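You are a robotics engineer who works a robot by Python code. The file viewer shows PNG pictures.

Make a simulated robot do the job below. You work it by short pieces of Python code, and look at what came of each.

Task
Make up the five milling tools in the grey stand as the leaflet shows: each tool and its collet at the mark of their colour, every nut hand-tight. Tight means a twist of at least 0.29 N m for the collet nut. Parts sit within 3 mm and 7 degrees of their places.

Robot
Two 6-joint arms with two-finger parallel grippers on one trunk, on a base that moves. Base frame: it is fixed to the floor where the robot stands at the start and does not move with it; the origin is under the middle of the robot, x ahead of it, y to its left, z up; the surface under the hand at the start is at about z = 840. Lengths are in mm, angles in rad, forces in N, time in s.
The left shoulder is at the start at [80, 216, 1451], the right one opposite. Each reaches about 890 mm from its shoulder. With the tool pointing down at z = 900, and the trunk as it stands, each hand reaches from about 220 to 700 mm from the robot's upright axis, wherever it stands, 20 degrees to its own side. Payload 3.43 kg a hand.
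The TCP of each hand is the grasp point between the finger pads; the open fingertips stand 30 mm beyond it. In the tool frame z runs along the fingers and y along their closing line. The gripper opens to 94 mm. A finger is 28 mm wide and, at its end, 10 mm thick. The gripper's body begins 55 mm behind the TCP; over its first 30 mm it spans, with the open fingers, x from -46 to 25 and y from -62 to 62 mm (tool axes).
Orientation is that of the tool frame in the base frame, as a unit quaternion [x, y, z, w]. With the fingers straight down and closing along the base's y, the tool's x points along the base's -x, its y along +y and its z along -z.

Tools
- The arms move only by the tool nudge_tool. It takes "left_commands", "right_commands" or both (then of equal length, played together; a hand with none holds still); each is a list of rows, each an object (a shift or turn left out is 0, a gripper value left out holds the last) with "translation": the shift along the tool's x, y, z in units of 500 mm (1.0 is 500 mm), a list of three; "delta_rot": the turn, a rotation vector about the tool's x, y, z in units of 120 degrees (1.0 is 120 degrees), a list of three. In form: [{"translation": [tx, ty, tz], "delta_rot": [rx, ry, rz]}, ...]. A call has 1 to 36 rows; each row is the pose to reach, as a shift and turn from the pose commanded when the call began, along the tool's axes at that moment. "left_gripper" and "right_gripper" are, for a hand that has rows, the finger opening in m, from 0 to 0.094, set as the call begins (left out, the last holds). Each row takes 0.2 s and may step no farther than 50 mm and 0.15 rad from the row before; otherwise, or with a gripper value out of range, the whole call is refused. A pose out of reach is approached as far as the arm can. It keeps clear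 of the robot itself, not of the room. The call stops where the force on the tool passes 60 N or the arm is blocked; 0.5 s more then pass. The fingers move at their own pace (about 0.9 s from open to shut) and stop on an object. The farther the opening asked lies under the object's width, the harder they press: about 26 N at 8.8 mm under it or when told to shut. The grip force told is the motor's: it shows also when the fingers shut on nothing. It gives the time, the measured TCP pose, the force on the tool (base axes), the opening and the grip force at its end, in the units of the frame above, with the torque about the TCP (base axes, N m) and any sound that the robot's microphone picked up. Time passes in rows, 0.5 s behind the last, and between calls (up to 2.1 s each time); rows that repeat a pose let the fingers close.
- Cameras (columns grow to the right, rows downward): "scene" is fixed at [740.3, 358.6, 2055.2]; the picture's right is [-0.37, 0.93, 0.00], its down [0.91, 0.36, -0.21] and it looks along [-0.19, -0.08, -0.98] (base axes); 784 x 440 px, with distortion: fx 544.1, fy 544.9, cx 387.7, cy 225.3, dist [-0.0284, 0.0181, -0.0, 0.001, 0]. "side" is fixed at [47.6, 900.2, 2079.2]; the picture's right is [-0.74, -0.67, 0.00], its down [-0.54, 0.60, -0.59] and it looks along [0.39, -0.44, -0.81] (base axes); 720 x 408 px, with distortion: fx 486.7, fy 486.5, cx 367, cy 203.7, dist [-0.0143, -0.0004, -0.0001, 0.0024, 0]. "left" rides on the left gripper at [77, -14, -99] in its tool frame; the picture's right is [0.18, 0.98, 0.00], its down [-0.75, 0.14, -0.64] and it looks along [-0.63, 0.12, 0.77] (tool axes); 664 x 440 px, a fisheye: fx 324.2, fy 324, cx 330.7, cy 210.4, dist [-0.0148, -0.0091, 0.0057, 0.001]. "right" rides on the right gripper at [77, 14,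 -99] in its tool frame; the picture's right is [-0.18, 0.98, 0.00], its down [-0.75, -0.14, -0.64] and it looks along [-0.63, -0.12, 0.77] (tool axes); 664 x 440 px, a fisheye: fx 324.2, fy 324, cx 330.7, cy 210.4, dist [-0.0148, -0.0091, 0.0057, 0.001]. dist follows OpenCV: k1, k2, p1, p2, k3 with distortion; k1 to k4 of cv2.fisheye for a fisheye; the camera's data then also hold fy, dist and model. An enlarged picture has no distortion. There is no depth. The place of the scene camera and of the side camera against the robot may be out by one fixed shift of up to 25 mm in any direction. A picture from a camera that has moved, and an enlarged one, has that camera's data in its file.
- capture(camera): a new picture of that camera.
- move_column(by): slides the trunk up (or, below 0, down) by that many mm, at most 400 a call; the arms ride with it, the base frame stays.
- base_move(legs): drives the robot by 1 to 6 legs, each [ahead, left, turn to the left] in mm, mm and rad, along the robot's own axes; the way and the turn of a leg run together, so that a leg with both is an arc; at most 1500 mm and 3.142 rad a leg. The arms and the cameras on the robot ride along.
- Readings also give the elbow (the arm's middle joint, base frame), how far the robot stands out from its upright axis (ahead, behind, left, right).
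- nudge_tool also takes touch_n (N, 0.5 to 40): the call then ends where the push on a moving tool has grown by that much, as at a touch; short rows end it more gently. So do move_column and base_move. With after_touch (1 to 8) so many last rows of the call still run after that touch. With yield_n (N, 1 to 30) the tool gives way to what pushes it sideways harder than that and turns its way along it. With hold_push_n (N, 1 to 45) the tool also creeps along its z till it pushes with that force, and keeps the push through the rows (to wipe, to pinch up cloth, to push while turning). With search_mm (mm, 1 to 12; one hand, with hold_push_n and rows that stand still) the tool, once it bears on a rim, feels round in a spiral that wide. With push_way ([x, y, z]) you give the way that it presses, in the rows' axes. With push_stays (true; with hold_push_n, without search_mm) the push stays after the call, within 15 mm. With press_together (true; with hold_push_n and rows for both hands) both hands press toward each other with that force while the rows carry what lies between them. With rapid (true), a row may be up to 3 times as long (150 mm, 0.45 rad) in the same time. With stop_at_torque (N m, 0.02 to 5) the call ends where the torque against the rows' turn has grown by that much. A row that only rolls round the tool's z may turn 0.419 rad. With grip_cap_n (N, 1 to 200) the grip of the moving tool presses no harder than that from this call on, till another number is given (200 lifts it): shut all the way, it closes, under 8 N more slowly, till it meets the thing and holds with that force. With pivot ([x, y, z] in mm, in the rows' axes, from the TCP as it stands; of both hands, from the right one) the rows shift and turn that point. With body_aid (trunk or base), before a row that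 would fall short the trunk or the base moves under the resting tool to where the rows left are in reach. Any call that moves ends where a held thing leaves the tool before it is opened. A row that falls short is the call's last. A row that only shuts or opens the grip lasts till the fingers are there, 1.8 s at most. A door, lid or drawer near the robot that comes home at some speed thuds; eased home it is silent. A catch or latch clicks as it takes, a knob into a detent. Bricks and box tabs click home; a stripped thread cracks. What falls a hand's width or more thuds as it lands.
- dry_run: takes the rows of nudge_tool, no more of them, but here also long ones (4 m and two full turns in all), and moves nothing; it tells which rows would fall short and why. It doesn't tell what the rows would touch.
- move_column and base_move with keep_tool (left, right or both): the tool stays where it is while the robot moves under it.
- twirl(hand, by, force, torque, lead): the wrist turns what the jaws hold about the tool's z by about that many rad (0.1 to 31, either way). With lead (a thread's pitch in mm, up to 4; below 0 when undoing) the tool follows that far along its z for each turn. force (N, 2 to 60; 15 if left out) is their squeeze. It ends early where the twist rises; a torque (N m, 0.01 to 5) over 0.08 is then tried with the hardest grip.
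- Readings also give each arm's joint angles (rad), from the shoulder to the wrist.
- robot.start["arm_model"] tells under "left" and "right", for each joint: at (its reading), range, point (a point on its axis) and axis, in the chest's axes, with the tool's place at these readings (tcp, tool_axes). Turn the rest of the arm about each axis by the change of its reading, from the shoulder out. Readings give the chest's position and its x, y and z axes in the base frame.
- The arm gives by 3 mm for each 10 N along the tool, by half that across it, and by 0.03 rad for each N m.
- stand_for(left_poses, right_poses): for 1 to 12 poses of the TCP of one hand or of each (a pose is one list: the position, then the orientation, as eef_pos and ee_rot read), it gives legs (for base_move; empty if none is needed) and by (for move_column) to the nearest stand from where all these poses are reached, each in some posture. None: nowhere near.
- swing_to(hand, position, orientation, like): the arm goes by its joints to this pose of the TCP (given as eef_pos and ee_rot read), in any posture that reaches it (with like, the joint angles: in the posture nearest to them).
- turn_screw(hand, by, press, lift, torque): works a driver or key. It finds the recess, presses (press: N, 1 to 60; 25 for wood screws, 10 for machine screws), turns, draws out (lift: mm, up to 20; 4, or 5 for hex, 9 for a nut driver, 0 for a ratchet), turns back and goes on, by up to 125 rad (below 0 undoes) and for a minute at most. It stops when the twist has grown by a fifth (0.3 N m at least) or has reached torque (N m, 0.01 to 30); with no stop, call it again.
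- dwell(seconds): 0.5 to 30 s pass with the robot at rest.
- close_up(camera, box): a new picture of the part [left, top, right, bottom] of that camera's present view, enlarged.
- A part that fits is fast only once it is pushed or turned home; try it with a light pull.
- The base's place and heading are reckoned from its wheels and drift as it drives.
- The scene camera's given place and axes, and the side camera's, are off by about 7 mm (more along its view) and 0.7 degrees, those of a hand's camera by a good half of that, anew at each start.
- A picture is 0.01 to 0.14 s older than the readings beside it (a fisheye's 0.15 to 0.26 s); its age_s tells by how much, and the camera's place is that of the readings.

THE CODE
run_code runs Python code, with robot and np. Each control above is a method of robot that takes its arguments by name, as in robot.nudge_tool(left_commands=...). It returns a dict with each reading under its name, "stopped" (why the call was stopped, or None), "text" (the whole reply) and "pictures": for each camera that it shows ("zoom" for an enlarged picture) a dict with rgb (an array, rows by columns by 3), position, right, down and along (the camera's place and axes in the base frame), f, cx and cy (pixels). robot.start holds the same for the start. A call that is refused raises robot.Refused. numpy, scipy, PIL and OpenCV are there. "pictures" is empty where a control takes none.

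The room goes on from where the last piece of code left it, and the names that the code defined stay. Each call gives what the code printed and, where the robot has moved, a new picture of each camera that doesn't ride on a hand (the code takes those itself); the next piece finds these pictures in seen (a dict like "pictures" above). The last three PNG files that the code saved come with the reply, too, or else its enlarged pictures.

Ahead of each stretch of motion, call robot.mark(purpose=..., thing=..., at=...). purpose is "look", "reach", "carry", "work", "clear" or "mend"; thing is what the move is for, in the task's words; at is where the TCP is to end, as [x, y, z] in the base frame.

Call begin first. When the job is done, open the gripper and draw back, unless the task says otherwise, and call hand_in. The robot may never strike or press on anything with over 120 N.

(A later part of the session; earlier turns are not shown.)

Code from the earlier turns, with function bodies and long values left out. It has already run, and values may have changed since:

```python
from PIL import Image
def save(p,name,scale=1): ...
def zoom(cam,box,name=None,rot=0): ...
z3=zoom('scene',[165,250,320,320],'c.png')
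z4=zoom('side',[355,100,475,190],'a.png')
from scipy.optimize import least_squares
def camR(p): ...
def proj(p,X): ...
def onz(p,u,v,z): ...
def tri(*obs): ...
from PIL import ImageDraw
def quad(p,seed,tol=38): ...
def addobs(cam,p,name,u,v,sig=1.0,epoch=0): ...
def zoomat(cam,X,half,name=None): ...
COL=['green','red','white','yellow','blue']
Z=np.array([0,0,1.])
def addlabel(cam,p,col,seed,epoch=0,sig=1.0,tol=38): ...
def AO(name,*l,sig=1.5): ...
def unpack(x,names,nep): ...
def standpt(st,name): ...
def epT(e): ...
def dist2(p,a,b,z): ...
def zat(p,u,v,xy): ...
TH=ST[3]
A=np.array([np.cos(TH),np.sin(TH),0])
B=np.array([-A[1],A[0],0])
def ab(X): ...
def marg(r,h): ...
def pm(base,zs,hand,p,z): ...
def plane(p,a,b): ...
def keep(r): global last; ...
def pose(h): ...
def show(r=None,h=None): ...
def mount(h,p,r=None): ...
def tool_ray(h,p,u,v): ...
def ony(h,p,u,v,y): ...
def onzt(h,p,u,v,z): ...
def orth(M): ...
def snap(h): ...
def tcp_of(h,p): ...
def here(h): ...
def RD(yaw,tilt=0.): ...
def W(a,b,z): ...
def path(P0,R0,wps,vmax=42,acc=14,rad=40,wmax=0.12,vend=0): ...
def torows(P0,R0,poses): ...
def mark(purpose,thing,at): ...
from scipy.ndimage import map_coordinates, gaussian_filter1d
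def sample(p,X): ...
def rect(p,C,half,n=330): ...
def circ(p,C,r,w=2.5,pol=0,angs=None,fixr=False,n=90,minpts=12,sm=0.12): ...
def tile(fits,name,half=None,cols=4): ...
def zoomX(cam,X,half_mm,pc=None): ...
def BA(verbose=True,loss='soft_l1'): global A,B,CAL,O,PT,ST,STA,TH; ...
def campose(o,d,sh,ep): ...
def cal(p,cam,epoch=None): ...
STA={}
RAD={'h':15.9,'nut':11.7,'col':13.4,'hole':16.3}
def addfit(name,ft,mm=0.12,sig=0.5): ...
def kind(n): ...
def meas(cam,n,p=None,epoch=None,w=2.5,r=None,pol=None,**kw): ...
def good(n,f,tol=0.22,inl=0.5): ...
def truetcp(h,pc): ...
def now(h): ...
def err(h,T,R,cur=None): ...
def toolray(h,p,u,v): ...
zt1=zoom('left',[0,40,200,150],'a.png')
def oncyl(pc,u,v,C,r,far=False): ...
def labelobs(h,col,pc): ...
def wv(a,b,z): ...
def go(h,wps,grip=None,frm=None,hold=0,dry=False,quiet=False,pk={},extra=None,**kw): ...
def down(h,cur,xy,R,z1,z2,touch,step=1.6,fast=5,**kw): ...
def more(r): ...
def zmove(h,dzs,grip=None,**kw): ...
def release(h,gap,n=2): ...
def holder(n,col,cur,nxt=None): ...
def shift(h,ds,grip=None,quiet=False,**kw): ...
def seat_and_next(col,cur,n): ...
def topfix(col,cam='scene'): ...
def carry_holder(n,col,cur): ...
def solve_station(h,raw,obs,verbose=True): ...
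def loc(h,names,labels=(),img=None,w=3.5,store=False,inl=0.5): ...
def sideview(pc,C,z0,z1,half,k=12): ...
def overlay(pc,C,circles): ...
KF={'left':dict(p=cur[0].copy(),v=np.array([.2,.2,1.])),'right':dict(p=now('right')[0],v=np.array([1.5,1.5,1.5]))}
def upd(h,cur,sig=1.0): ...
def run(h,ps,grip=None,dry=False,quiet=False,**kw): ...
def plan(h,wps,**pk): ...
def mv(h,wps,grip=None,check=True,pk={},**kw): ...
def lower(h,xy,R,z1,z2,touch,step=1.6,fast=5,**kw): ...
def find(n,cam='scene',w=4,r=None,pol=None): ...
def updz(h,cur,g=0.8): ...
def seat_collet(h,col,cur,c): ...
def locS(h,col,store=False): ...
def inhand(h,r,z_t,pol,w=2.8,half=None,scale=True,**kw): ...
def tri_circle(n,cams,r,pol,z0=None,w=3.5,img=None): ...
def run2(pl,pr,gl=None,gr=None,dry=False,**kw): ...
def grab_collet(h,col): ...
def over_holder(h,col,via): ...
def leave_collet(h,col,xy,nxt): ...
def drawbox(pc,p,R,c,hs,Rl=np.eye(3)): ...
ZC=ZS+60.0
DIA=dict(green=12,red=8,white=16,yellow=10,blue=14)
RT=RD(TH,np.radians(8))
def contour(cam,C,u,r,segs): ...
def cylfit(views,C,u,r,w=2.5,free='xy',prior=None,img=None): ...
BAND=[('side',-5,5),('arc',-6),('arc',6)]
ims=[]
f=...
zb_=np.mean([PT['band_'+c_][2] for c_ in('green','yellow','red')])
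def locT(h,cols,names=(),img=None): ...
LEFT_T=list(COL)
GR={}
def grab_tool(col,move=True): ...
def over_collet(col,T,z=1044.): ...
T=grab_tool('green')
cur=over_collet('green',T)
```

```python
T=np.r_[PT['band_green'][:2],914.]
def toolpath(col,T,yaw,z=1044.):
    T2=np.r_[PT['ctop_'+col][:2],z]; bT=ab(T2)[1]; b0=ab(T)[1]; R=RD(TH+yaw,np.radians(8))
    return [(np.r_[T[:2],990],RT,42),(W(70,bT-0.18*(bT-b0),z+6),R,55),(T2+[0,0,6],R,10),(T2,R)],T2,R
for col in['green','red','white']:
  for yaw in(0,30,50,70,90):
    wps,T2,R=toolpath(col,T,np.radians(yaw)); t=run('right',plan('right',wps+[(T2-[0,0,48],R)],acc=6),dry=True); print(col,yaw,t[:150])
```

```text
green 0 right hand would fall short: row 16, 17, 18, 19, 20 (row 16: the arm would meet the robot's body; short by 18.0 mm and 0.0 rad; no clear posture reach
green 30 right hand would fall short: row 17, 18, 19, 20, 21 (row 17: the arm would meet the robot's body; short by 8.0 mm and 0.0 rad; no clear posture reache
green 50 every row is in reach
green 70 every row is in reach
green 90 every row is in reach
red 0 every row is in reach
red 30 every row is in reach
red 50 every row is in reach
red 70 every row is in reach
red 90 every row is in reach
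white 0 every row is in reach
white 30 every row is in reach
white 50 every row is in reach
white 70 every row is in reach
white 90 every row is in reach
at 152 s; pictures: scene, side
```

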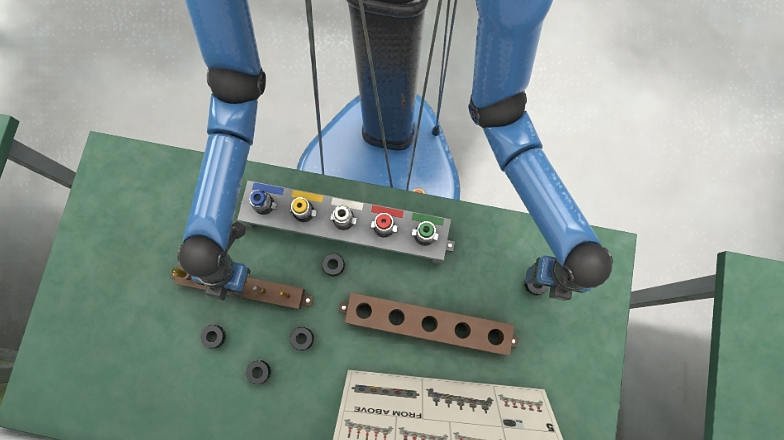

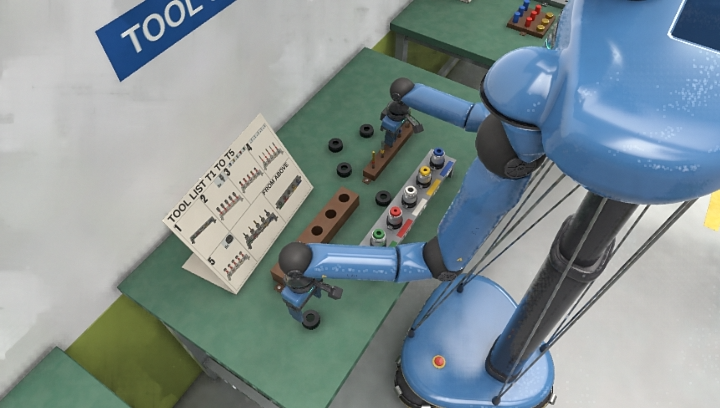

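```python
def over_collet(col,T,yaw=0.,z=1044.):
    wps,T2,R=toolpath(col,T,yaw,z); mark('carry',col+' tool',[*T2[:2],1005])
    r=mv('right',wps,pk=dict(acc=6)); assert r['stopped'] is None
    cur=locS('right',col); err('right',T2,R,cur)
    return cur,R
cur,Rg=over_collet('green',T,np.radians(60))
Xb=cur[0]+cur[1].apply(GR['green'])
pr_=cal(zoomX('right',Xb-[0,0,35],35),'right'); ps_=cal(zoomX('side',Xb-[0,0,35],45),'side'); save(pr_,'a.png'); save(ps_,'b.png')
Image.fromarray(np.hstack([sideview(pr_,Xb,940,1040,22,k=8),sideview(ps_,Xb,940,1040,22,k=8)])).save('c.png'); print(Xb)
```

```text
right t 157.3 pos [506.1, 359.5, 1045.0] yaw 69.99 z [0.0474, 0.1306, -0.9903] F [-0.4, -0.4, -1.3] T [0.01, -0.02, -0.01] gap 11.2 grip 23.5 q [-0.974, 0.279, 0.0, 1.669, 0.012, -1.812, -0.08] stopped None
  loc [ 1.79 -1.28  0.96] [-0.45 -0.68 -0.14] ['ctop_red'] worst 0.04
  off a,b,z 1.45 -1.96 2.37  rot(mrad) about a,b,z -2.4 0.9 1.4
[ 506.41  356.47 1025.96]
at 157 s; pictures: scene, side, a.png, b.png, c.png
```

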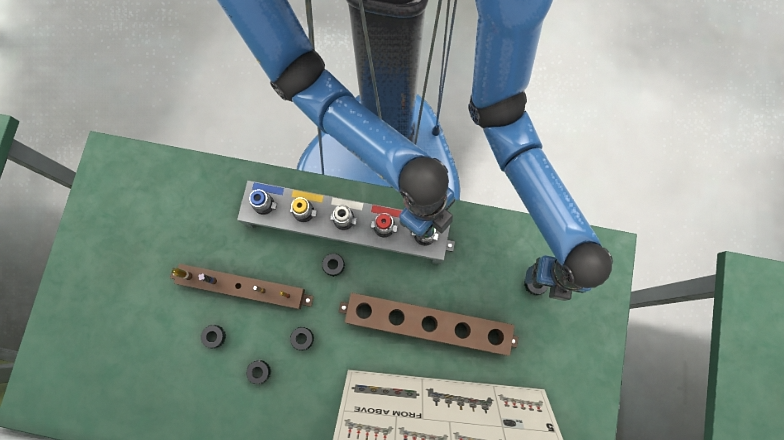

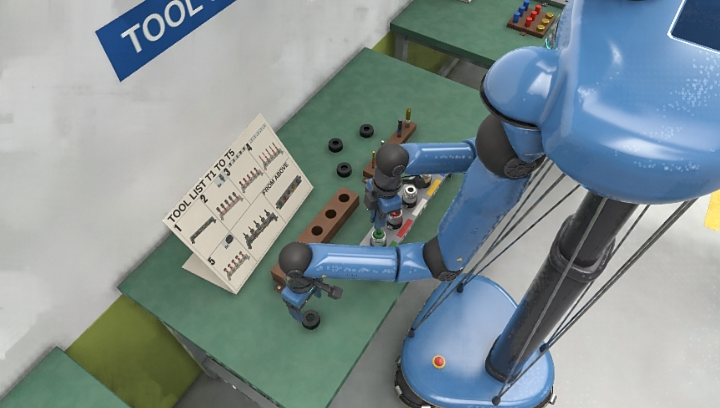

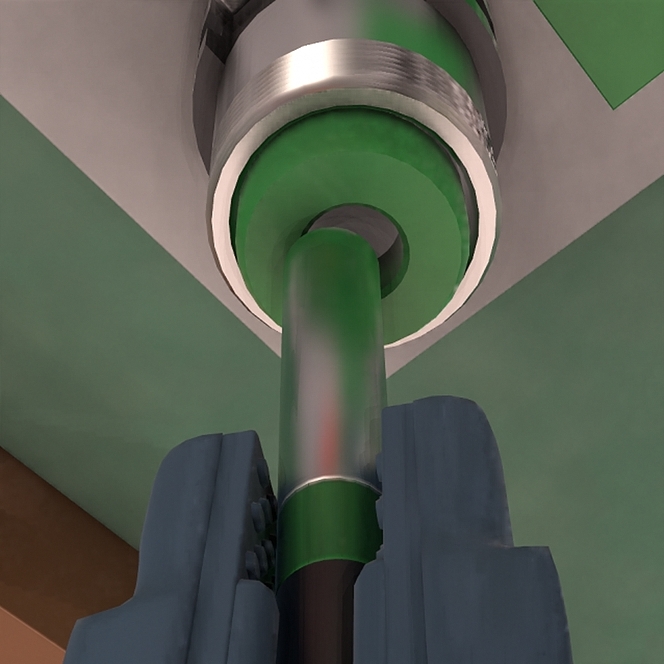

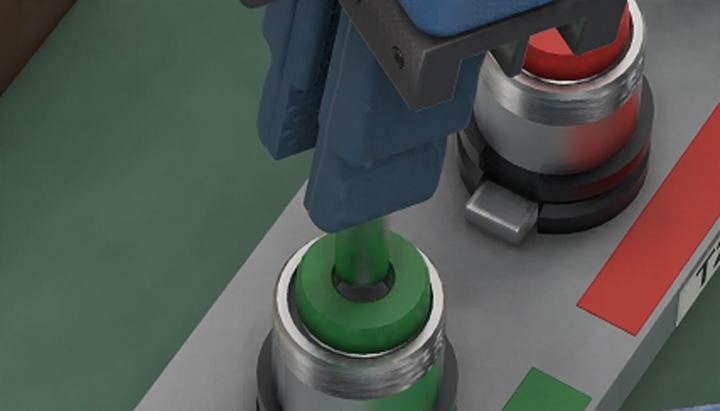

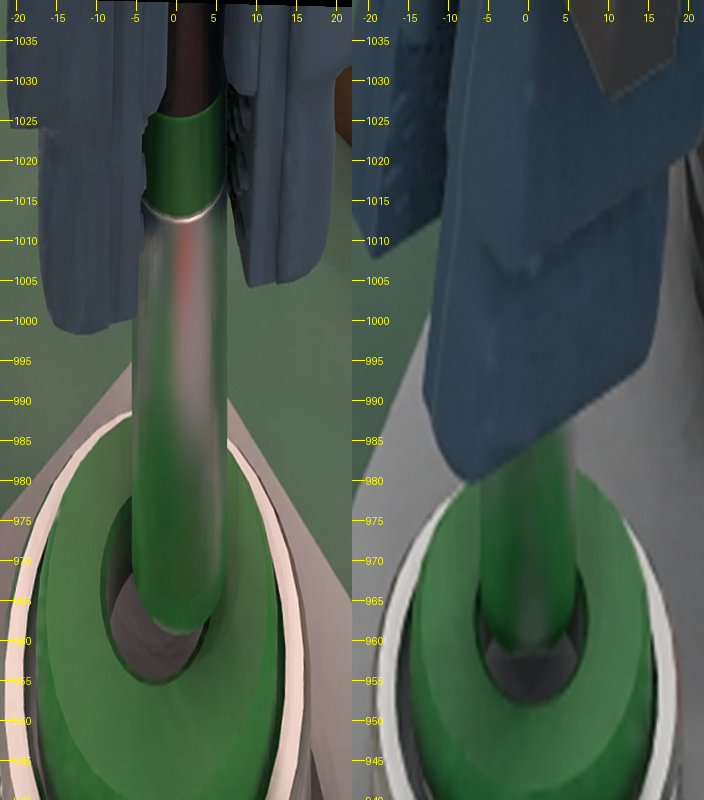

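```python
def tool_offset(col,img='a.png',side=True):
    """foot of the held tool against the bore, from the hand camera (and the side camera where it sees both)"""
    h='right'; r=DIA[col]/2; pc=cal(snap(h),h); p,R=truetcp(h,pc); Xb=p+R.apply(GR[col]); foot=Xb-[0,0,54.5]; Cc=PT['ctop_'+col]
    rows=[];rhs=[];ims=[]
    for cam in([h,'side'] if side else[h]):
        z=cal(zoomX(cam,(foot+Cc)/2+[0,0,8],30 if cam==h else 32),cam)
        v=(Cc-z['position'])*[1,1,0]; v/=np.linalg.norm(v); s=np.cross(v,Z); an=np.degrees(np.arctan2(-v@B,-v@A))
        fc=circ(z,Cc,13.75,w=2.5,pol=0,angs=[(an-125,an+125)],fixr=True)
        hi=26 if cam==h else 10
        ft=cylfit([(z,[('side',2,hi)]+([('arc',0.3,r-0.1)] if cam==h else[]))],foot,Z,r,w=2.2,prior=[1.5,1.5,1e-3,0.7 if cam==h else 1e-3,0.7 if cam==h else 1e-3])
        d=ft['C']-fc['C']; im=Image.fromarray(z['rgb']); dr=ImageDraw.Draw(im)
        for a,b in proj(z,fc['P']): dr.ellipse([a-1,b-1,a+1,b+1],fill=(0,255,255))
        for a,b in proj(z,contour(z['position'],ft['C'],ft['u'],r,[('side',2,hi),('arc',0.3,r-0.1)])[0]): dr.ellipse([a-1,b-1,a+1,b+1],fill=(255,0,255))
        if cam!=h: im=im.crop((160,0,560,im.height))
        ims.append(np.array(im.resize((int(im.width*600/im.height),600))))
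        print(f"  {cam}: across {d@s:.2f} along {d@v:.2f} (collet moved {(fc['C']-Cc)@s:.2f} {(fc['C']-Cc)@v:.2f}, inl {fc['inl']:.2f}; tool inl {ft['inl']:.2f}, lean {ft['u']@s*1000:.0f} mrad; foot z {foot[2]:.1f})")
        if fc['inl']>0.45 and ft['inl']>0.45:
            rows.append(s[:2]/0.15); rhs.append(d@s/0.15)
            if cam==h: rows.append(v[:2]/0.5); rhs.append(d@v/0.5)
    Image.fromarray(np.hstack(ims)).save(img)
    d0=foot-Cc
    for e in np.eye(2): rows.append(e/1.0); rhs.append(e@d0[:2]/1.0)
    d=np.r_[np.linalg.lstsq(np.array(rows),np.array(rhs),rcond=None)[0],0]; print(f'  foot off a {d@A:.2f} b {d@B:.2f}   (by the grip: {d0@A:.2f} {d0@B:.2f})')
    return d
d=tool_offset('green')
```

```text
right: across 1.89 along -0.45 (collet moved 0.69 -0.29, inl 0.21; tool inl 0.76, lean -1 mrad; foot z 971.5)
  side: across -0.42 along 2.63 (collet moved 0.18 -0.18, inl 0.70; tool inl 0.67, lean 0 mrad; foot z 971.5)
  foot off a 1.51 b -1.79   (by the grip: 1.27 -1.93)
at 157 s; pictures: a.png
```

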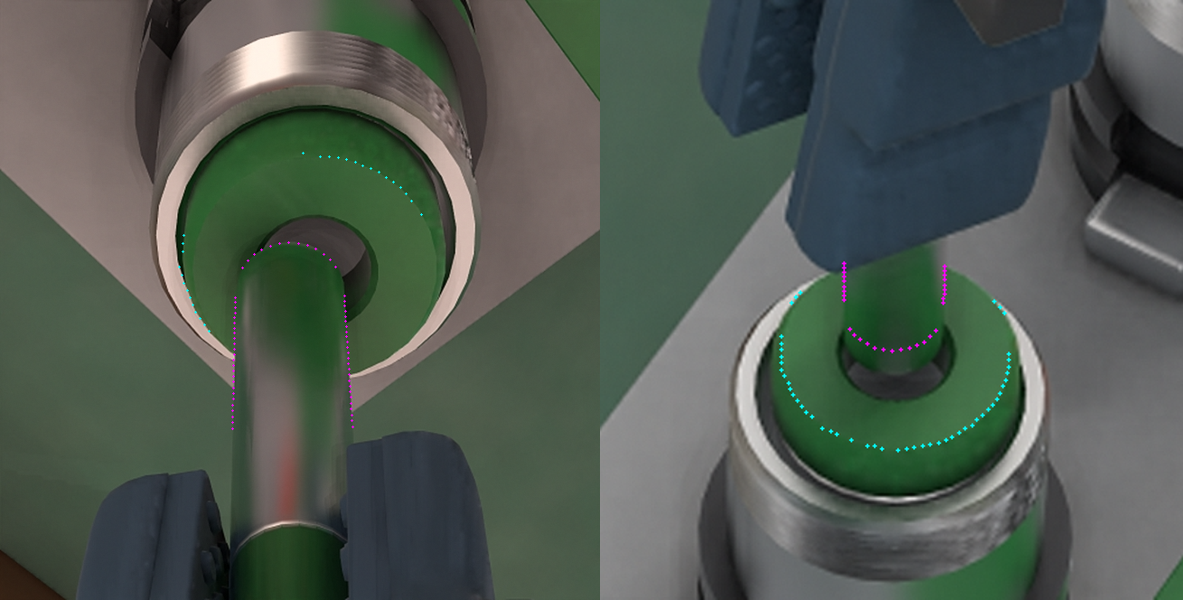

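```python
print(snap('right')['age_s'],snap('side')['age_s'])
r=keep(robot.dwell(seconds=0.5)); show(r,'right')
cur=locS('right','green'); err('right',np.r_[PT['ctop_green'][:2],1044],Rg,cur)
d=tool_offset('green')
```

```text
0.215 0.039
right t 157.8 pos [506.3, 359.5, 1045.3] yaw 69.99 z [0.0474, 0.1306, -0.9903] F [-0.1, -0.2, -1.1] T [-0.01, 0.04, -0.02] gap 11.2 grip 23.1 q [-0.974, 0.279, 0.0, 1.67, 0.012, -1.812, -0.082] stopped None
  loc [ 0.7  -0.64 -0.52] [-0.23 -0.18 -0.08] ['ctop_red'] worst 0.01
  off a,b,z 0.54 -1.09 1.22  rot(mrad) about a,b,z -1.8 1.4 1.6
  right: across 0.45 along 0.05 (collet moved 0.83 -0.58, inl 0.24; tool inl 0.75, lean -1 mrad; foot z 970.3)
  side: across -0.55 along 1.45 (collet moved 0.18 -0.17, inl 0.75; tool inl 0.78, lean 0 mrad; foot z 970.3)
  foot off a 1.00 b -0.67   (by the grip: 0.34 -1.05)
at 158 s; pictures: scene, side, a.png
```

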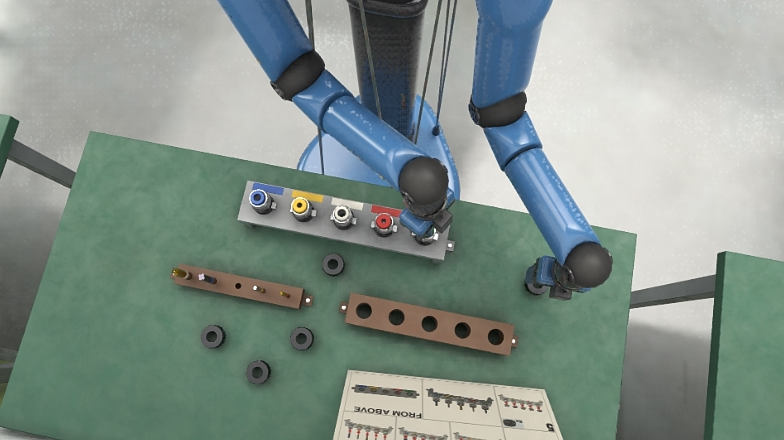

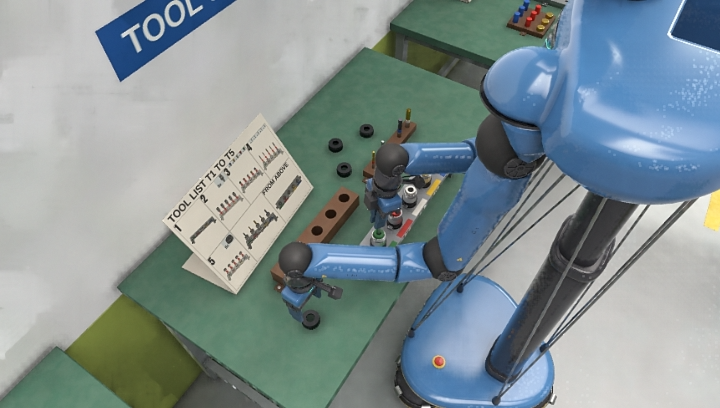

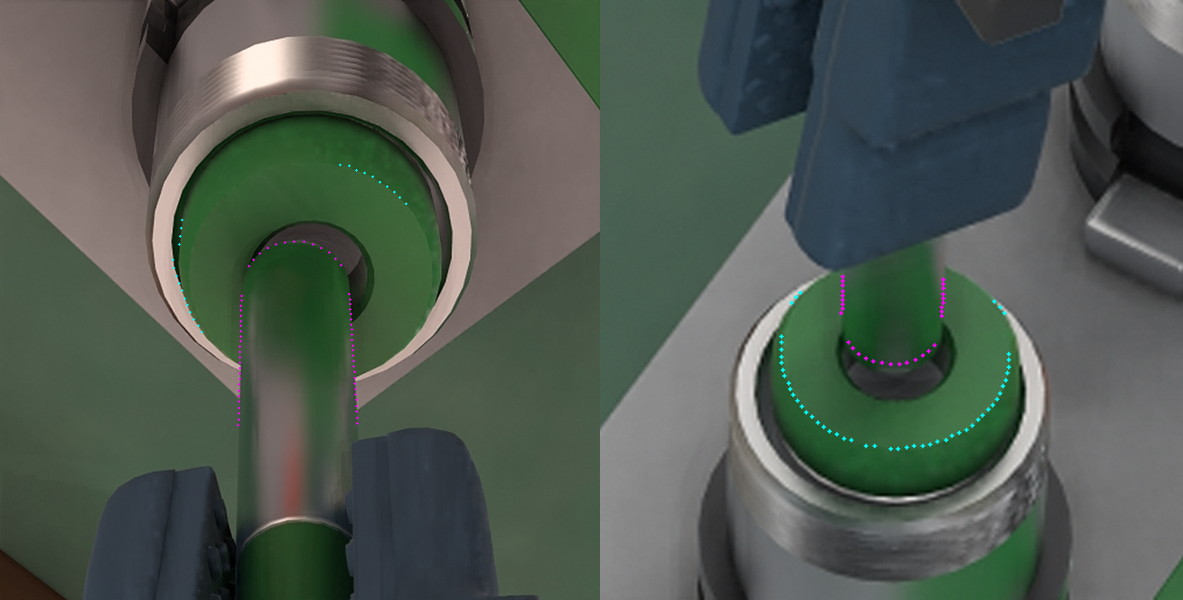

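```python
def insert_tool(col,cur,d,R):
    h='right'; KF[h]['p']=cur[0].copy(); KF[h]['v'][:]=0.15; xy=cur[0]-d
    z0=cur[0][2]; gap=(cur[0]+cur[1].apply(GR[col]))[2]-54.5-ZC; zs=z0-gap-34
    zz=list(np.linspace(z0-0.3,z0-gap-3,max(int((gap+3)/1.3),3)))+list(np.linspace(z0-gap-3,zs+4,8)[1:])+list(np.arange(zs+2.5,zs-6,-1.5))
    r=run(h,[(np.r_[xy[:2],z],R) for z in zz],touch_n=6)
    cur=locS(h,col); err(h,np.r_[xy[:2],zs],R,cur)
    zoom(h,[265,90,395,230],'a.png'); save(zoomX('side',PT['ctop_'+col]+[0,0,10],45),'b.png')
    return cur,xy,zs
cur,xy,zs=insert_tool('green',cur,d,Rg)
```

```text
right t 161.8 pos [504.1, 358.6, 1008.7] yaw 69.99 z [0.0481, 0.1263, -0.9908] F [-0.2, 0.1, 0.5] T [-0.03, 0.01, 0.03] gap 11.2 grip 23.5 q [-0.976, 0.258, 0.0, 1.583, 0.012, -1.705, -0.08] stopped stopped in row 17 (right hand): the force on the tool changed by as much as was asked; the commanded pose now lies on the row's line, as far along as the tool got
  loc [ 1.7  -0.9  -0.95] [-0.78 -0.79 -0.2 ] ['ctop_red', 'lab_green'] worst 0.16
  off a,b,z -0.11 -0.33 -0.33  rot(mrad) about a,b,z -2.8 1.2 1.4
at 162 s; pictures: scene, side, a.png, b.png
```

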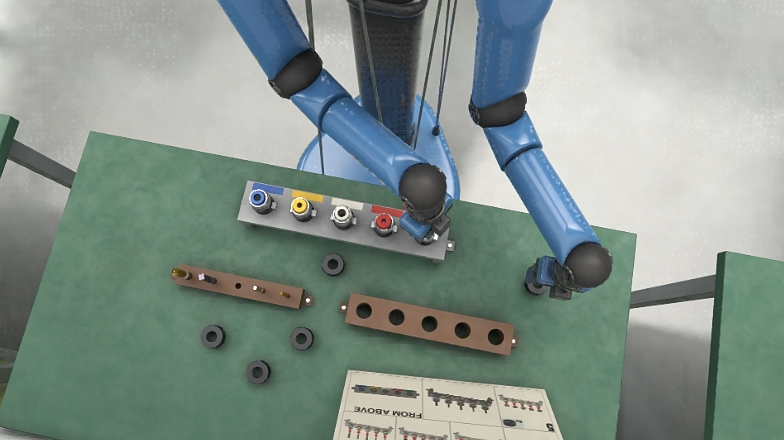

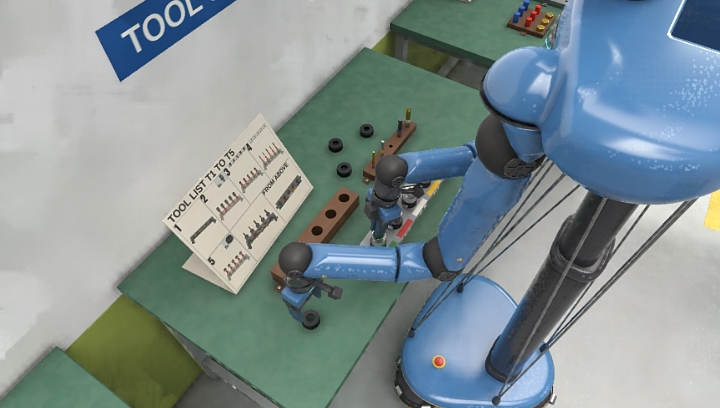

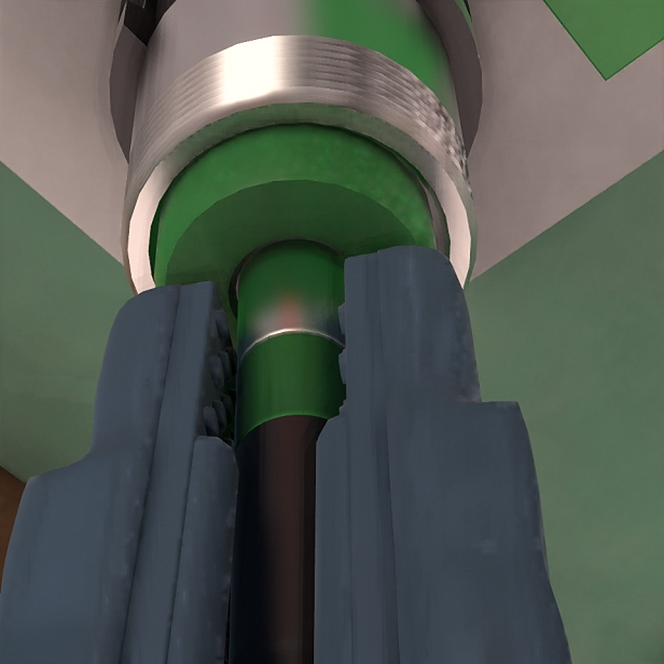

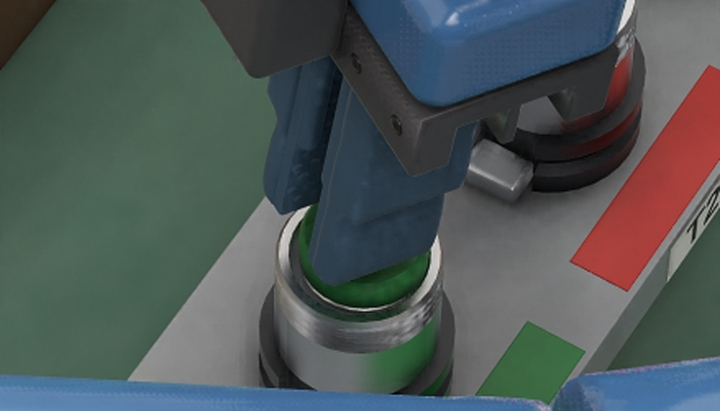

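```python
def settle(h=None): 
    r=keep(robot.dwell(seconds=0.5)); return r
def leave_tool(col,cur,R,nxt,yaw=0.):
    h='right'; upd(h,cur,0.4); mark('clear',col+' tool',cur[0]+40*A)
    run(h,[(KF[h]['p'].copy(),R)],grip=32)
    out=np.cos(yaw)*A+np.sin(yaw)*B; P=KF[h]['p'].copy()
    T=np.r_[PT['band_'+nxt][:2],914.]; mark('reach',nxt+' tool',T); bT=ab(T)[1]; b0=ab(P)[1]
    wps=[(P+48*out,R,20)]+([(W(105,b0-30,1003),RD(TH+yaw*0.7,np.radians(8)),40)] if yaw else[])+[(np.r_[T[:2],1000],RT,30),(T,RT)]
    mv(h,wps,pk=dict(acc=6.5),grip=None)
    settle()
def grab_tool(col):
    T=np.r_[PT['band_'+col][:2],914.]
    cur=locT('right',LEFT_T,names=['nut_F1','nut_F3'] if len(LEFT_T)<3 else[]); err('right',T,RT,cur); upd('right',cur,0.5)
    assert np.linalg.norm(cur[0]-T)<4.5
    r=run('right',[(T,RT)]*2,grip=max(DIA[col]-9,0)); assert DIA[col]-4<r['right_finger_gap']<DIA[col]+1.5
    cur=locT('right',LEFT_T,names=['nut_F1','nut_F3'] if len(LEFT_T)<3 else[]); err('right',T,RT,cur); LEFT_T.remove(col)
    GR[col]=cur[1].inv().apply(PT['band_'+col]-cur[0]); print('  band in hand',GR[col])
    return T
leave_tool('green',cur,Rg,'red',np.radians(60))
cur=locT('right',LEFT_T,img='a.png'); err('right',np.r_[PT['band_red'][:2],914.],RT,cur)
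save(zoomX('side',PT['ctop_green']+[0,0,20],60),'b.png'); save(snap('right'),'c.png')
```

```text
seen-aim a,b,z -0.11 -0.33 -1.59 gain 0.52
right t 162.6 pos [505.0, 357.5, 1007.8] yaw 70.0 z [0.0458, 0.1295, -0.9905] F [0.2, 0.3, 0.7] T [-0.02, 0.0, 0.0] gap 32.3 grip 0.0 q [-0.974, 0.257, 0.0, 1.585, 0.012, -1.703, -0.082] stopped None
right t 167.0 pos [727.4, 131.8, 915.2] yaw 9.88 z [0.1383, 0.022, -0.9902] F [0.6, 0.5, -0.5] T [-0.03, 0.01, -0.05] gap 32.3 grip 0.1 q [-0.305, 0.236, 0.0, 1.316, -0.042, -1.419, 0.3] stopped None
  loc [ 0.22 -0.18 -0.67] [0.04 0.1  0.43] ['band_blue', 'band_red', 'band_white', 'band_yellow'] worst 0.1
  off a,b,z -0.83 1.19 -1.21  rot(mrad) about a,b,z -0.6 -0.1 0.2
at 168 s; pictures: scene, side, a.png, b.png, c.png
```

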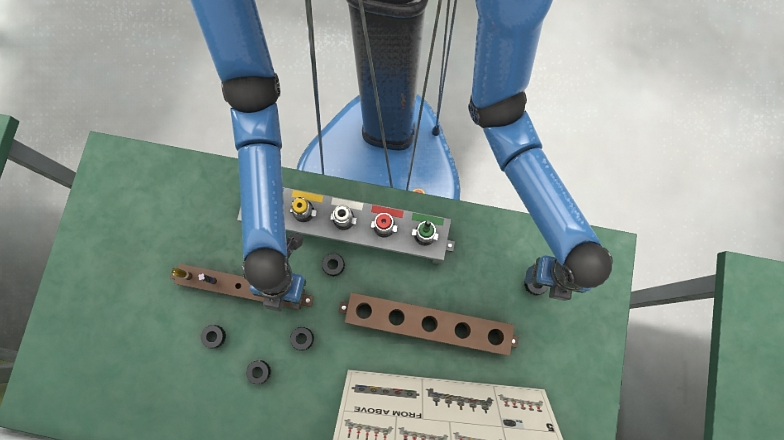

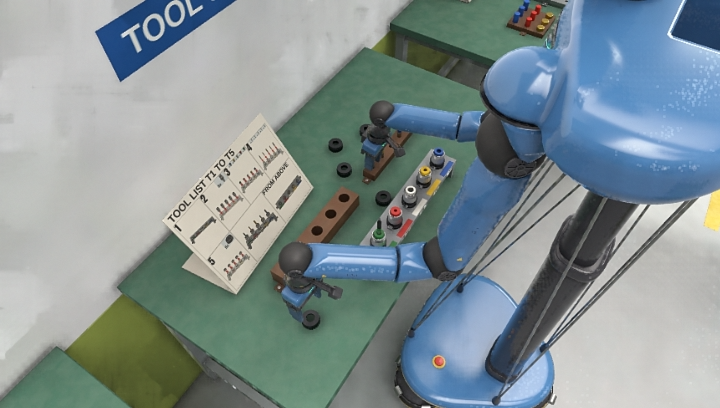

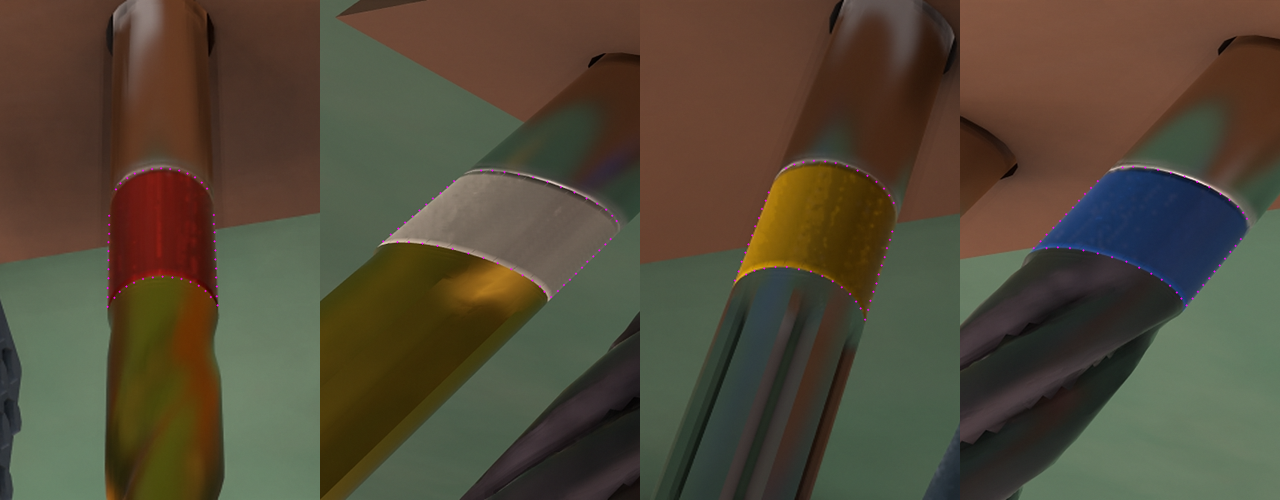

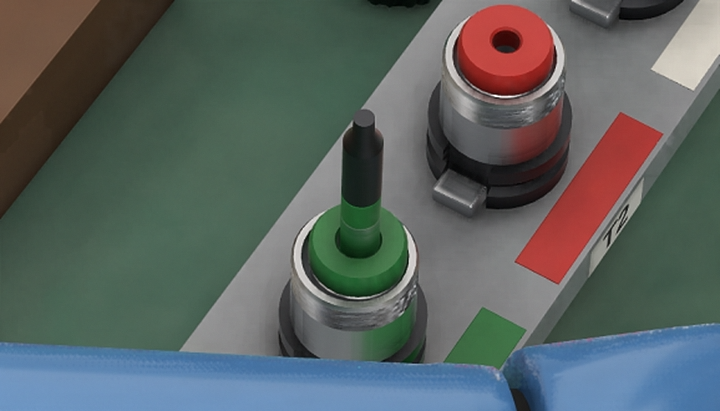

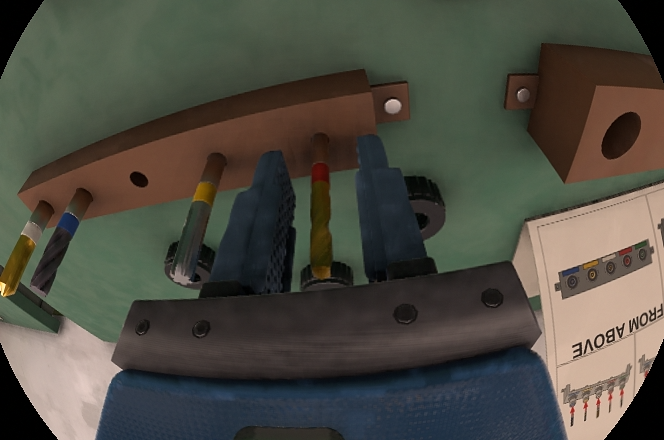

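```python
def over_collet(col,T,yaw=0.,z=1046.):
    wps,T2,R=toolpath(col,T,yaw,z); mark('carry',col+' tool',[*T2[:2],1007])
    r=mv('right',wps,pk=dict(acc=6)); assert r['stopped'] is None
    settle()
    cur=locS('right',col); err('right',T2,R,cur)
    return cur,R
def tool_offset(col,img='a.png',side=True):
    h='right'; r=DIA[col]/2; pc=cal(snap(h),h); p,R=truetcp(h,pc); Xb=p+R.apply(GR[col]); foot=Xb-[0,0,54.5]; Cc=PT['ctop_'+col]
    rows=[];rhs=[];ims=[]
    for cam in([h,'side'] if side else[h]):
        z=cal(zoomX(cam,(foot+Cc)/2+[0,0,6],27 if cam==h else 32),cam)
        v=(Cc-z['position'])*[1,1,0]; v/=np.linalg.norm(v); s=np.cross(v,Z); an=np.degrees(np.arctan2(-v@B,-v@A))
        fo=circ(z,Cc,13.75,w=0.9,pol=0,angs=[(an-120,an+120)],fixr=True)
        fh=circ(z,Cc,r+1.15,w=0.9,pol=1,angs=[(an-85,an+85)],fixr=True)
        cands=[f for f in(fo,fh) if f is not None and f['inl']>0.55]
        Cm=np.mean([f['C'] for f in cands],0) if cands else Cc
        hi=24 if cam==h else 10
        ft=cylfit([(z,[('side',2,hi)]+([('arc',0.3,r-0.1)] if cam==h else[]))],foot,Z,r,w=1.5,prior=[1.5,1.5,1e-3,0.7 if cam==h else 1e-3,0.7 if cam==h else 1e-3])
        d=ft['C']-Cm; im=Image.fromarray(z['rgb']); dr=ImageDraw.Draw(im)
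        for f in cands:
            for a,b in proj(z,f['P']): dr.ellipse([a-1,b-1,a+1,b+1],fill=(0,255,255))
        for a,b in proj(z,contour(z['position'],ft['C'],ft['u'],r,[('side',2,hi),('arc',0.3,r-0.1)])[0]): dr.ellipse([a-1,b-1,a+1,b+1],fill=(255,0,255))
        if cam!=h: im=im.crop((160,0,560,im.height))
        ims.append(np.array(im.resize((int(im.width*600/im.height),600))))
        print(f"  {cam}: across {d@s:.2f} along {d@v:.2f} (collet moved {(Cm-Cc)@s:.2f} {(Cm-Cc)@v:.2f}, fits {[round(f['inl'],2) if f else None for f in(fo,fh)]}; tool inl {ft['inl']:.2f}, lean {ft['u']@s*1000:.0f} mrad; foot z {foot[2]:.1f})")
        if ft['inl']>0.5 and(cands or cam==h):
            rows.append(s[:2]/0.18); rhs.append(d@s/0.18)
            if cam==h: rows.append(v[:2]/0.45); rhs.append(d@v/0.45)
    Image.fromarray(np.hstack(ims)).save(img)
    d0=foot-Cc
    for e in np.eye(2): rows.append(e/0.8); rhs.append(e@d0[:2]/0.8)
    d=np.r_[np.linalg.lstsq(np.array(rows),np.array(rhs),rcond=None)[0],0]; print(f'  foot off a {d@A:.2f} b {d@B:.2f}   (by the grip: {d0@A:.2f} {d0@B:.2f})')
    return d
T=grab_tool('red')
cur,Rg=over_collet('red',T)
d=tool_offset('red')
```

```text
loc [ 0.22 -0.17 -0.67] [0.04 0.1  0.41] ['band_blue', 'band_red', 'band_white', 'band_yellow'] worst 0.1
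  off a,b,z -0.83 1.20 -1.21  rot(mrad) about a,b,z -0.6 -0.1 0.2
  seen-aim a,b,z -0.83 1.20 -1.21 gain 0.64
right t 168.3 pos [727.2, 130.5, 914.8] yaw 9.88 z [0.1383, 0.022, -0.9902] F [-0.8, -0.4, 0.2] T [-0.04, 0.01, -0.01] gap 7.2 grip 26.2 q [-0.304, 0.236, 0.0, 1.319, -0.042, -1.422, 0.298] stopped None
  loc [ 1.37 -1.28 -0.69] [-0.1  -0.11  0.8 ] ['band_blue', 'band_red', 'band_white', 'band_yellow'] worst 0.16
  off a,b,z -0.62 0.35 -0.52  rot(mrad) about a,b,z -0.7 -1.3 0.1
  band in hand [ 2.28 -0.33 20.48]
right t 171.7 pos [519.6, 271.6, 1047.8] yaw 9.88 z [0.1383, 0.022, -0.9902] F [0.5, 0.1, 0.0] T [0.03, -0.01, 0.0] gap 7.1 grip 26.0 q [-0.913, 0.126, 0.0, 1.885, -0.117, -1.923, 0.859] stopped None
  loc [ 0.34 -0.64 -1.75] [-0.18  0.1   1.42] ['ctop_green', 'ctop_white', 'ctop_yellow', 'lab_red'] worst 0.17
  off a,b,z -0.08 0.83 0.33  rot(mrad) about a,b,z -0.7 0.8 -0.7
  right: across -0.53 along -0.32 (collet moved -0.15 0.05, fits [0.78, 1.0]; tool inl 0.95, lean 3 mrad; foot z 971.2)
  side: across -0.74 along -0.01 (collet moved 0.18 -0.13, fits [0.77, 0.79]; tool inl 0.89, lean -0 mrad; foot z 971.2)
  foot off a 0.42 b 0.53   (by the grip: 0.49 0.48)
at 172 s; pictures: scene, side, a.png
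```

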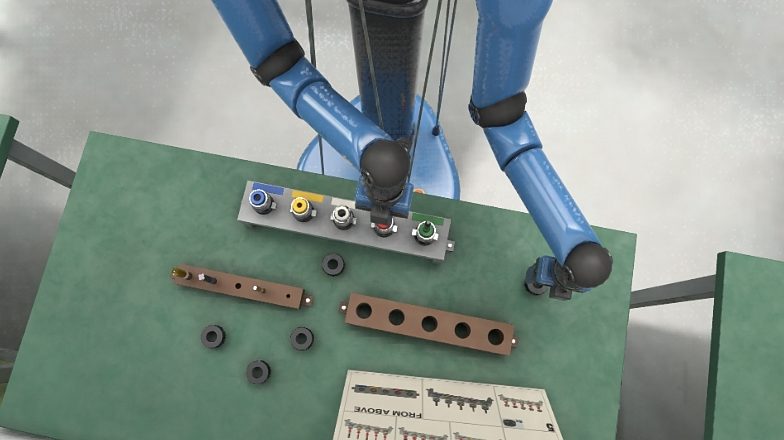

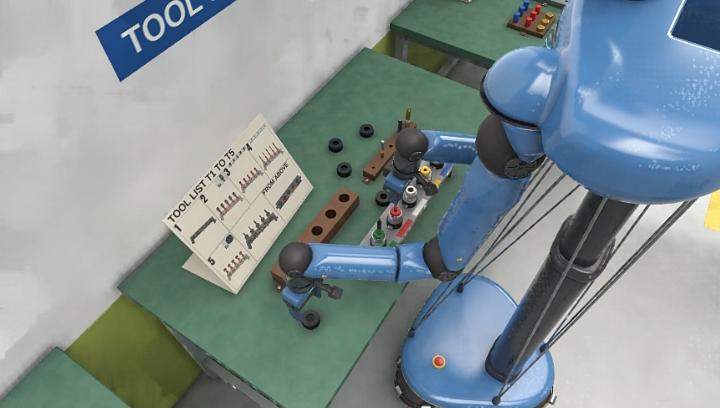

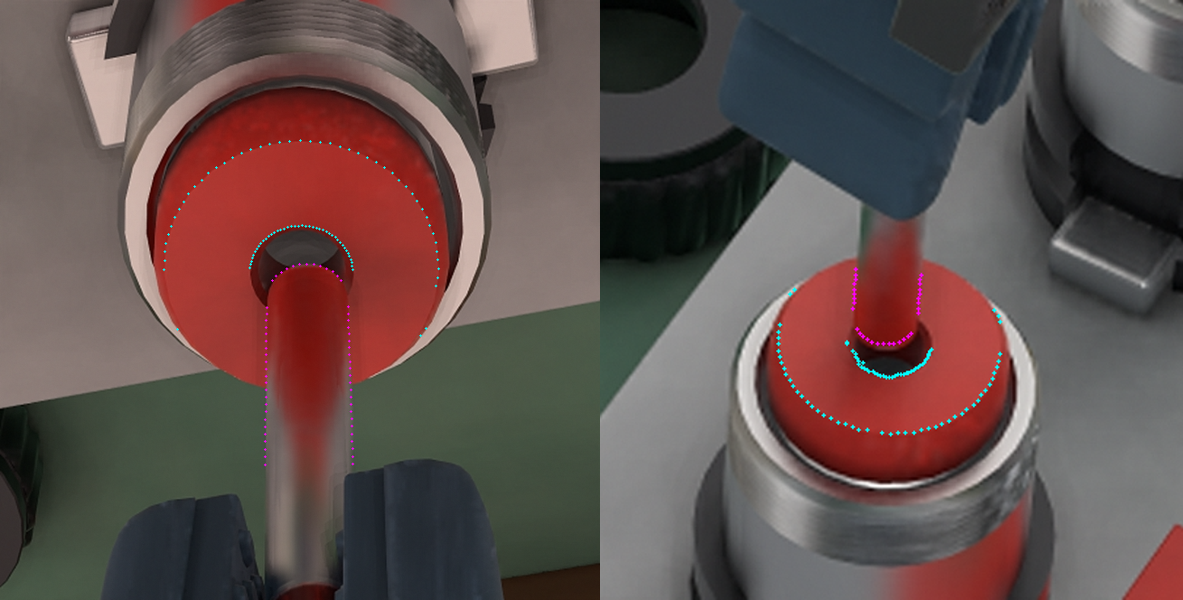

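```python
cur,xy,zs=insert_tool('red',cur,d,Rg)
assert abs(cur[0][2]-zs)<1.8
leave_tool('red',cur,Rg,'white')
cur=locT('right',LEFT_T); err('right',np.r_[PT['band_white'][:2],914.],RT,cur)
save(zoomX('side',PT['ctop_red']+[0,0,20],70),'b.png'); save(snap('right'),'c.png')
```

```text
right t 176.3 pos [519.1, 271.5, 1008.0] yaw 9.88 z [0.1363, 0.0218, -0.9904] F [-0.5, -0.7, -0.5] T [0.0, 0.02, 0.03] gap 7.1 grip 26.2 q [-0.913, 0.096, 0.0, 1.798, -0.113, -1.806, 0.871] stopped stopped in row 18 (right hand): the force on the tool changed by as much as was asked; the commanded pose now lies on the row's line, as far along as the tool got
  loc [ 1.2   0.47 -2.12] [-0.01  0.1   1.56] ['ctop_green', 'ctop_white', 'ctop_yellow', 'lab_green', 'lab_red', 'lab_white'] worst 0.26
  off a,b,z 0.00 -0.38 -0.38  rot(mrad) about a,b,z -1.7 1.1 -0.6
  seen-aim a,b,z 0.00 -0.38 -0.75 gain 0.52
right t 177.1 pos [519.2, 271.5, 1007.7] yaw 9.88 z [0.1383, 0.022, -0.9902] F [0.0, -0.7, -0.8] T [-0.01, -0.03, 0.01] gap 32.0 grip 0.0 q [-0.913, 0.096, 0.0, 1.796, -0.113, -1.805, 0.871] stopped None
right t 181.4 pos [767.0, -91.9, 916.7] yaw 10.0 z [0.1382, 0.0221, -0.9902] F [0.5, 0.6, -0.1] T [-0.06, -0.04, 0.02] gap 32.0 grip 0.0 q [0.22, 0.215, 0.0, 1.353, 0.03, -1.431, -0.23] stopped None
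  loc [ 0.78 -0.69 -1.36] [-0.26  0.05 -0.94] ['band_blue', 'band_white', 'band_yellow'] worst 0.14
  off a,b,z 0.12 -0.42 -0.15  rot(mrad) about a,b,z -1.7 0.6 0.1
at 182 s; pictures: scene, side, a.png, b.png, c.png
```

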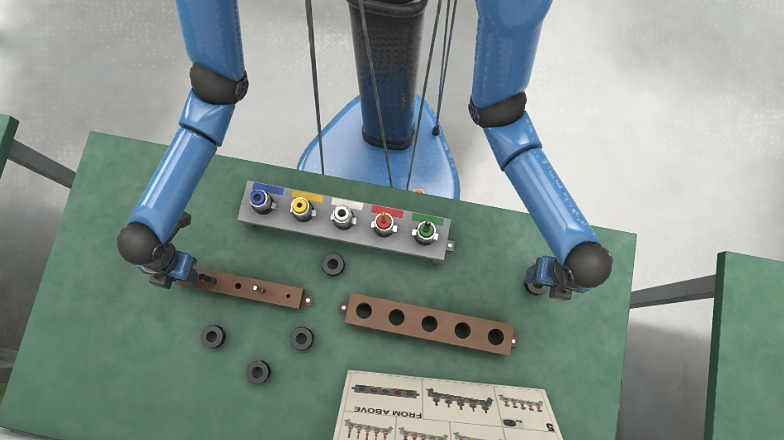

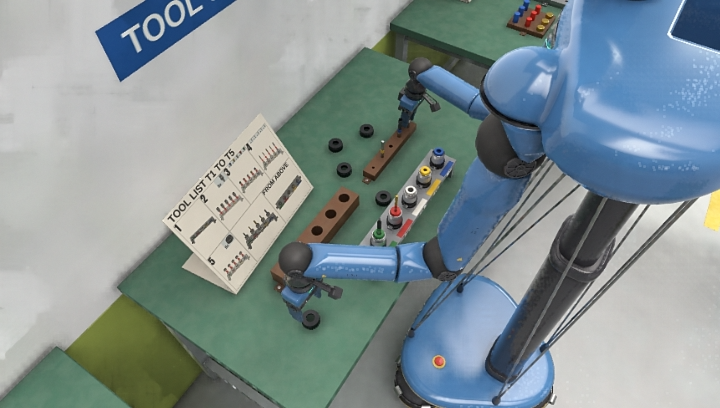

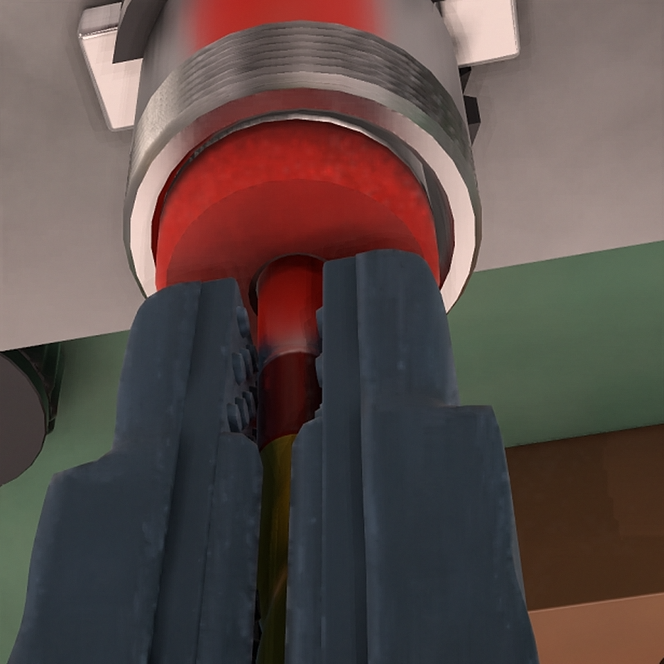

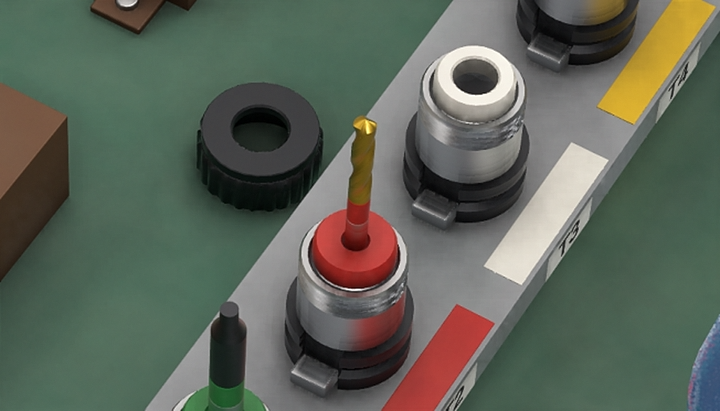

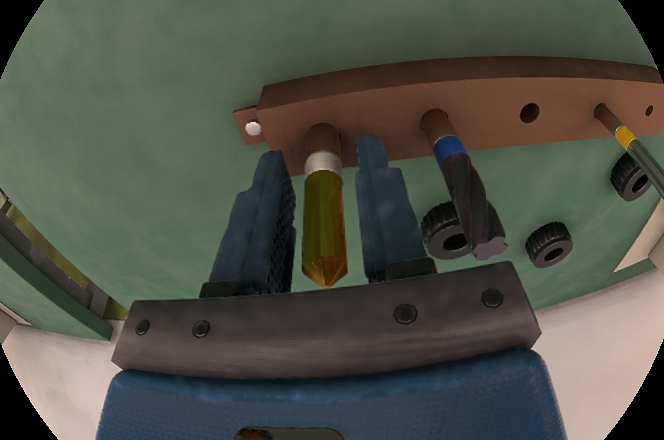

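```python
def toolpath(col,T,yaw,z=1044.):
    T2=np.r_[PT['ctop_'+col][:2],z]; bT=ab(T2)[1]; b0=ab(T)[1]; R=RD(TH+yaw,np.radians(8))
    return [(np.r_[T[:2],990],RT,42),(W(125,b0+0.12*(bT-b0),1025),RT,40),(W(55,bT-0.15*(bT-b0),z+6),R,45),(T2+[0,0,6],R,10),(T2,R)],T2,R
T=grab_tool('white')
cur,Rg=over_collet('white',T)
d=tool_offset('white')
```

```text
loc [ 0.77 -0.69 -1.35] [-0.27  0.05 -0.91] ['band_blue', 'band_white', 'band_yellow'] worst 0.14
  off a,b,z 0.11 -0.43 -0.14  rot(mrad) about a,b,z -1.7 0.6 0.1
  seen-aim a,b,z 0.11 -0.43 -0.14 gain 0.74
right t 182.8 pos [766.9, -90.1, 914.2] yaw 9.88 z [0.1383, 0.022, -0.9902] F [0.6, -1.3, 0.3] T [0.03, -0.01, 0.02] gap 15.6 grip 24.0 q [0.218, 0.215, 0.0, 1.347, 0.03, -1.428, -0.23] stopped None
  loc [ 1.06 -0.21 -1.75] [ 0.01  0.07 -0.58] ['band_blue', 'band_white', 'band_yellow'] worst 0.17
  off a,b,z 0.69 0.04 -0.75  rot(mrad) about a,b,z -1.1 0.6 0.5
  band in hand [ 3.5  -0.02 20.07]
right t 186.7 pos [535.8, 187.1, 1047.3] yaw 9.88 z [0.1363, 0.0218, -0.9904] F [0.9, -0.1, -2.6] T [-0.02, -0.01, -0.01] gap 15.6 grip 24.0 q [-0.744, -0.044, 0.0, 2.084, -0.101, -1.937, 0.693] stopped None
  loc [-0.07 -0.98 -1.53] [0.39 0.2  0.54] ['ctop_blue', 'ctop_green', 'ctop_red', 'ctop_yellow', 'lab_white'] worst 0.19
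  off a,b,z -0.39 0.02 0.63  rot(mrad) about a,b,z -1.7 2.3 -0.8
  right: across 0.51 along -1.27 (collet moved -0.18 0.03, fits [0.85, 0.88]; tool inl 0.86, lean -1 mrad; foot z 971.8)
  side: across 0.44 along 0.19 (collet moved 0.19 -0.11, fits [0.72, 0.93]; tool inl 0.89, lean 0 mrad; foot z 971.8)
  foot off a -0.56 b -0.29   (by the grip: -1.11 -0.03)
at 187 s; pictures: scene, side, a.png
```

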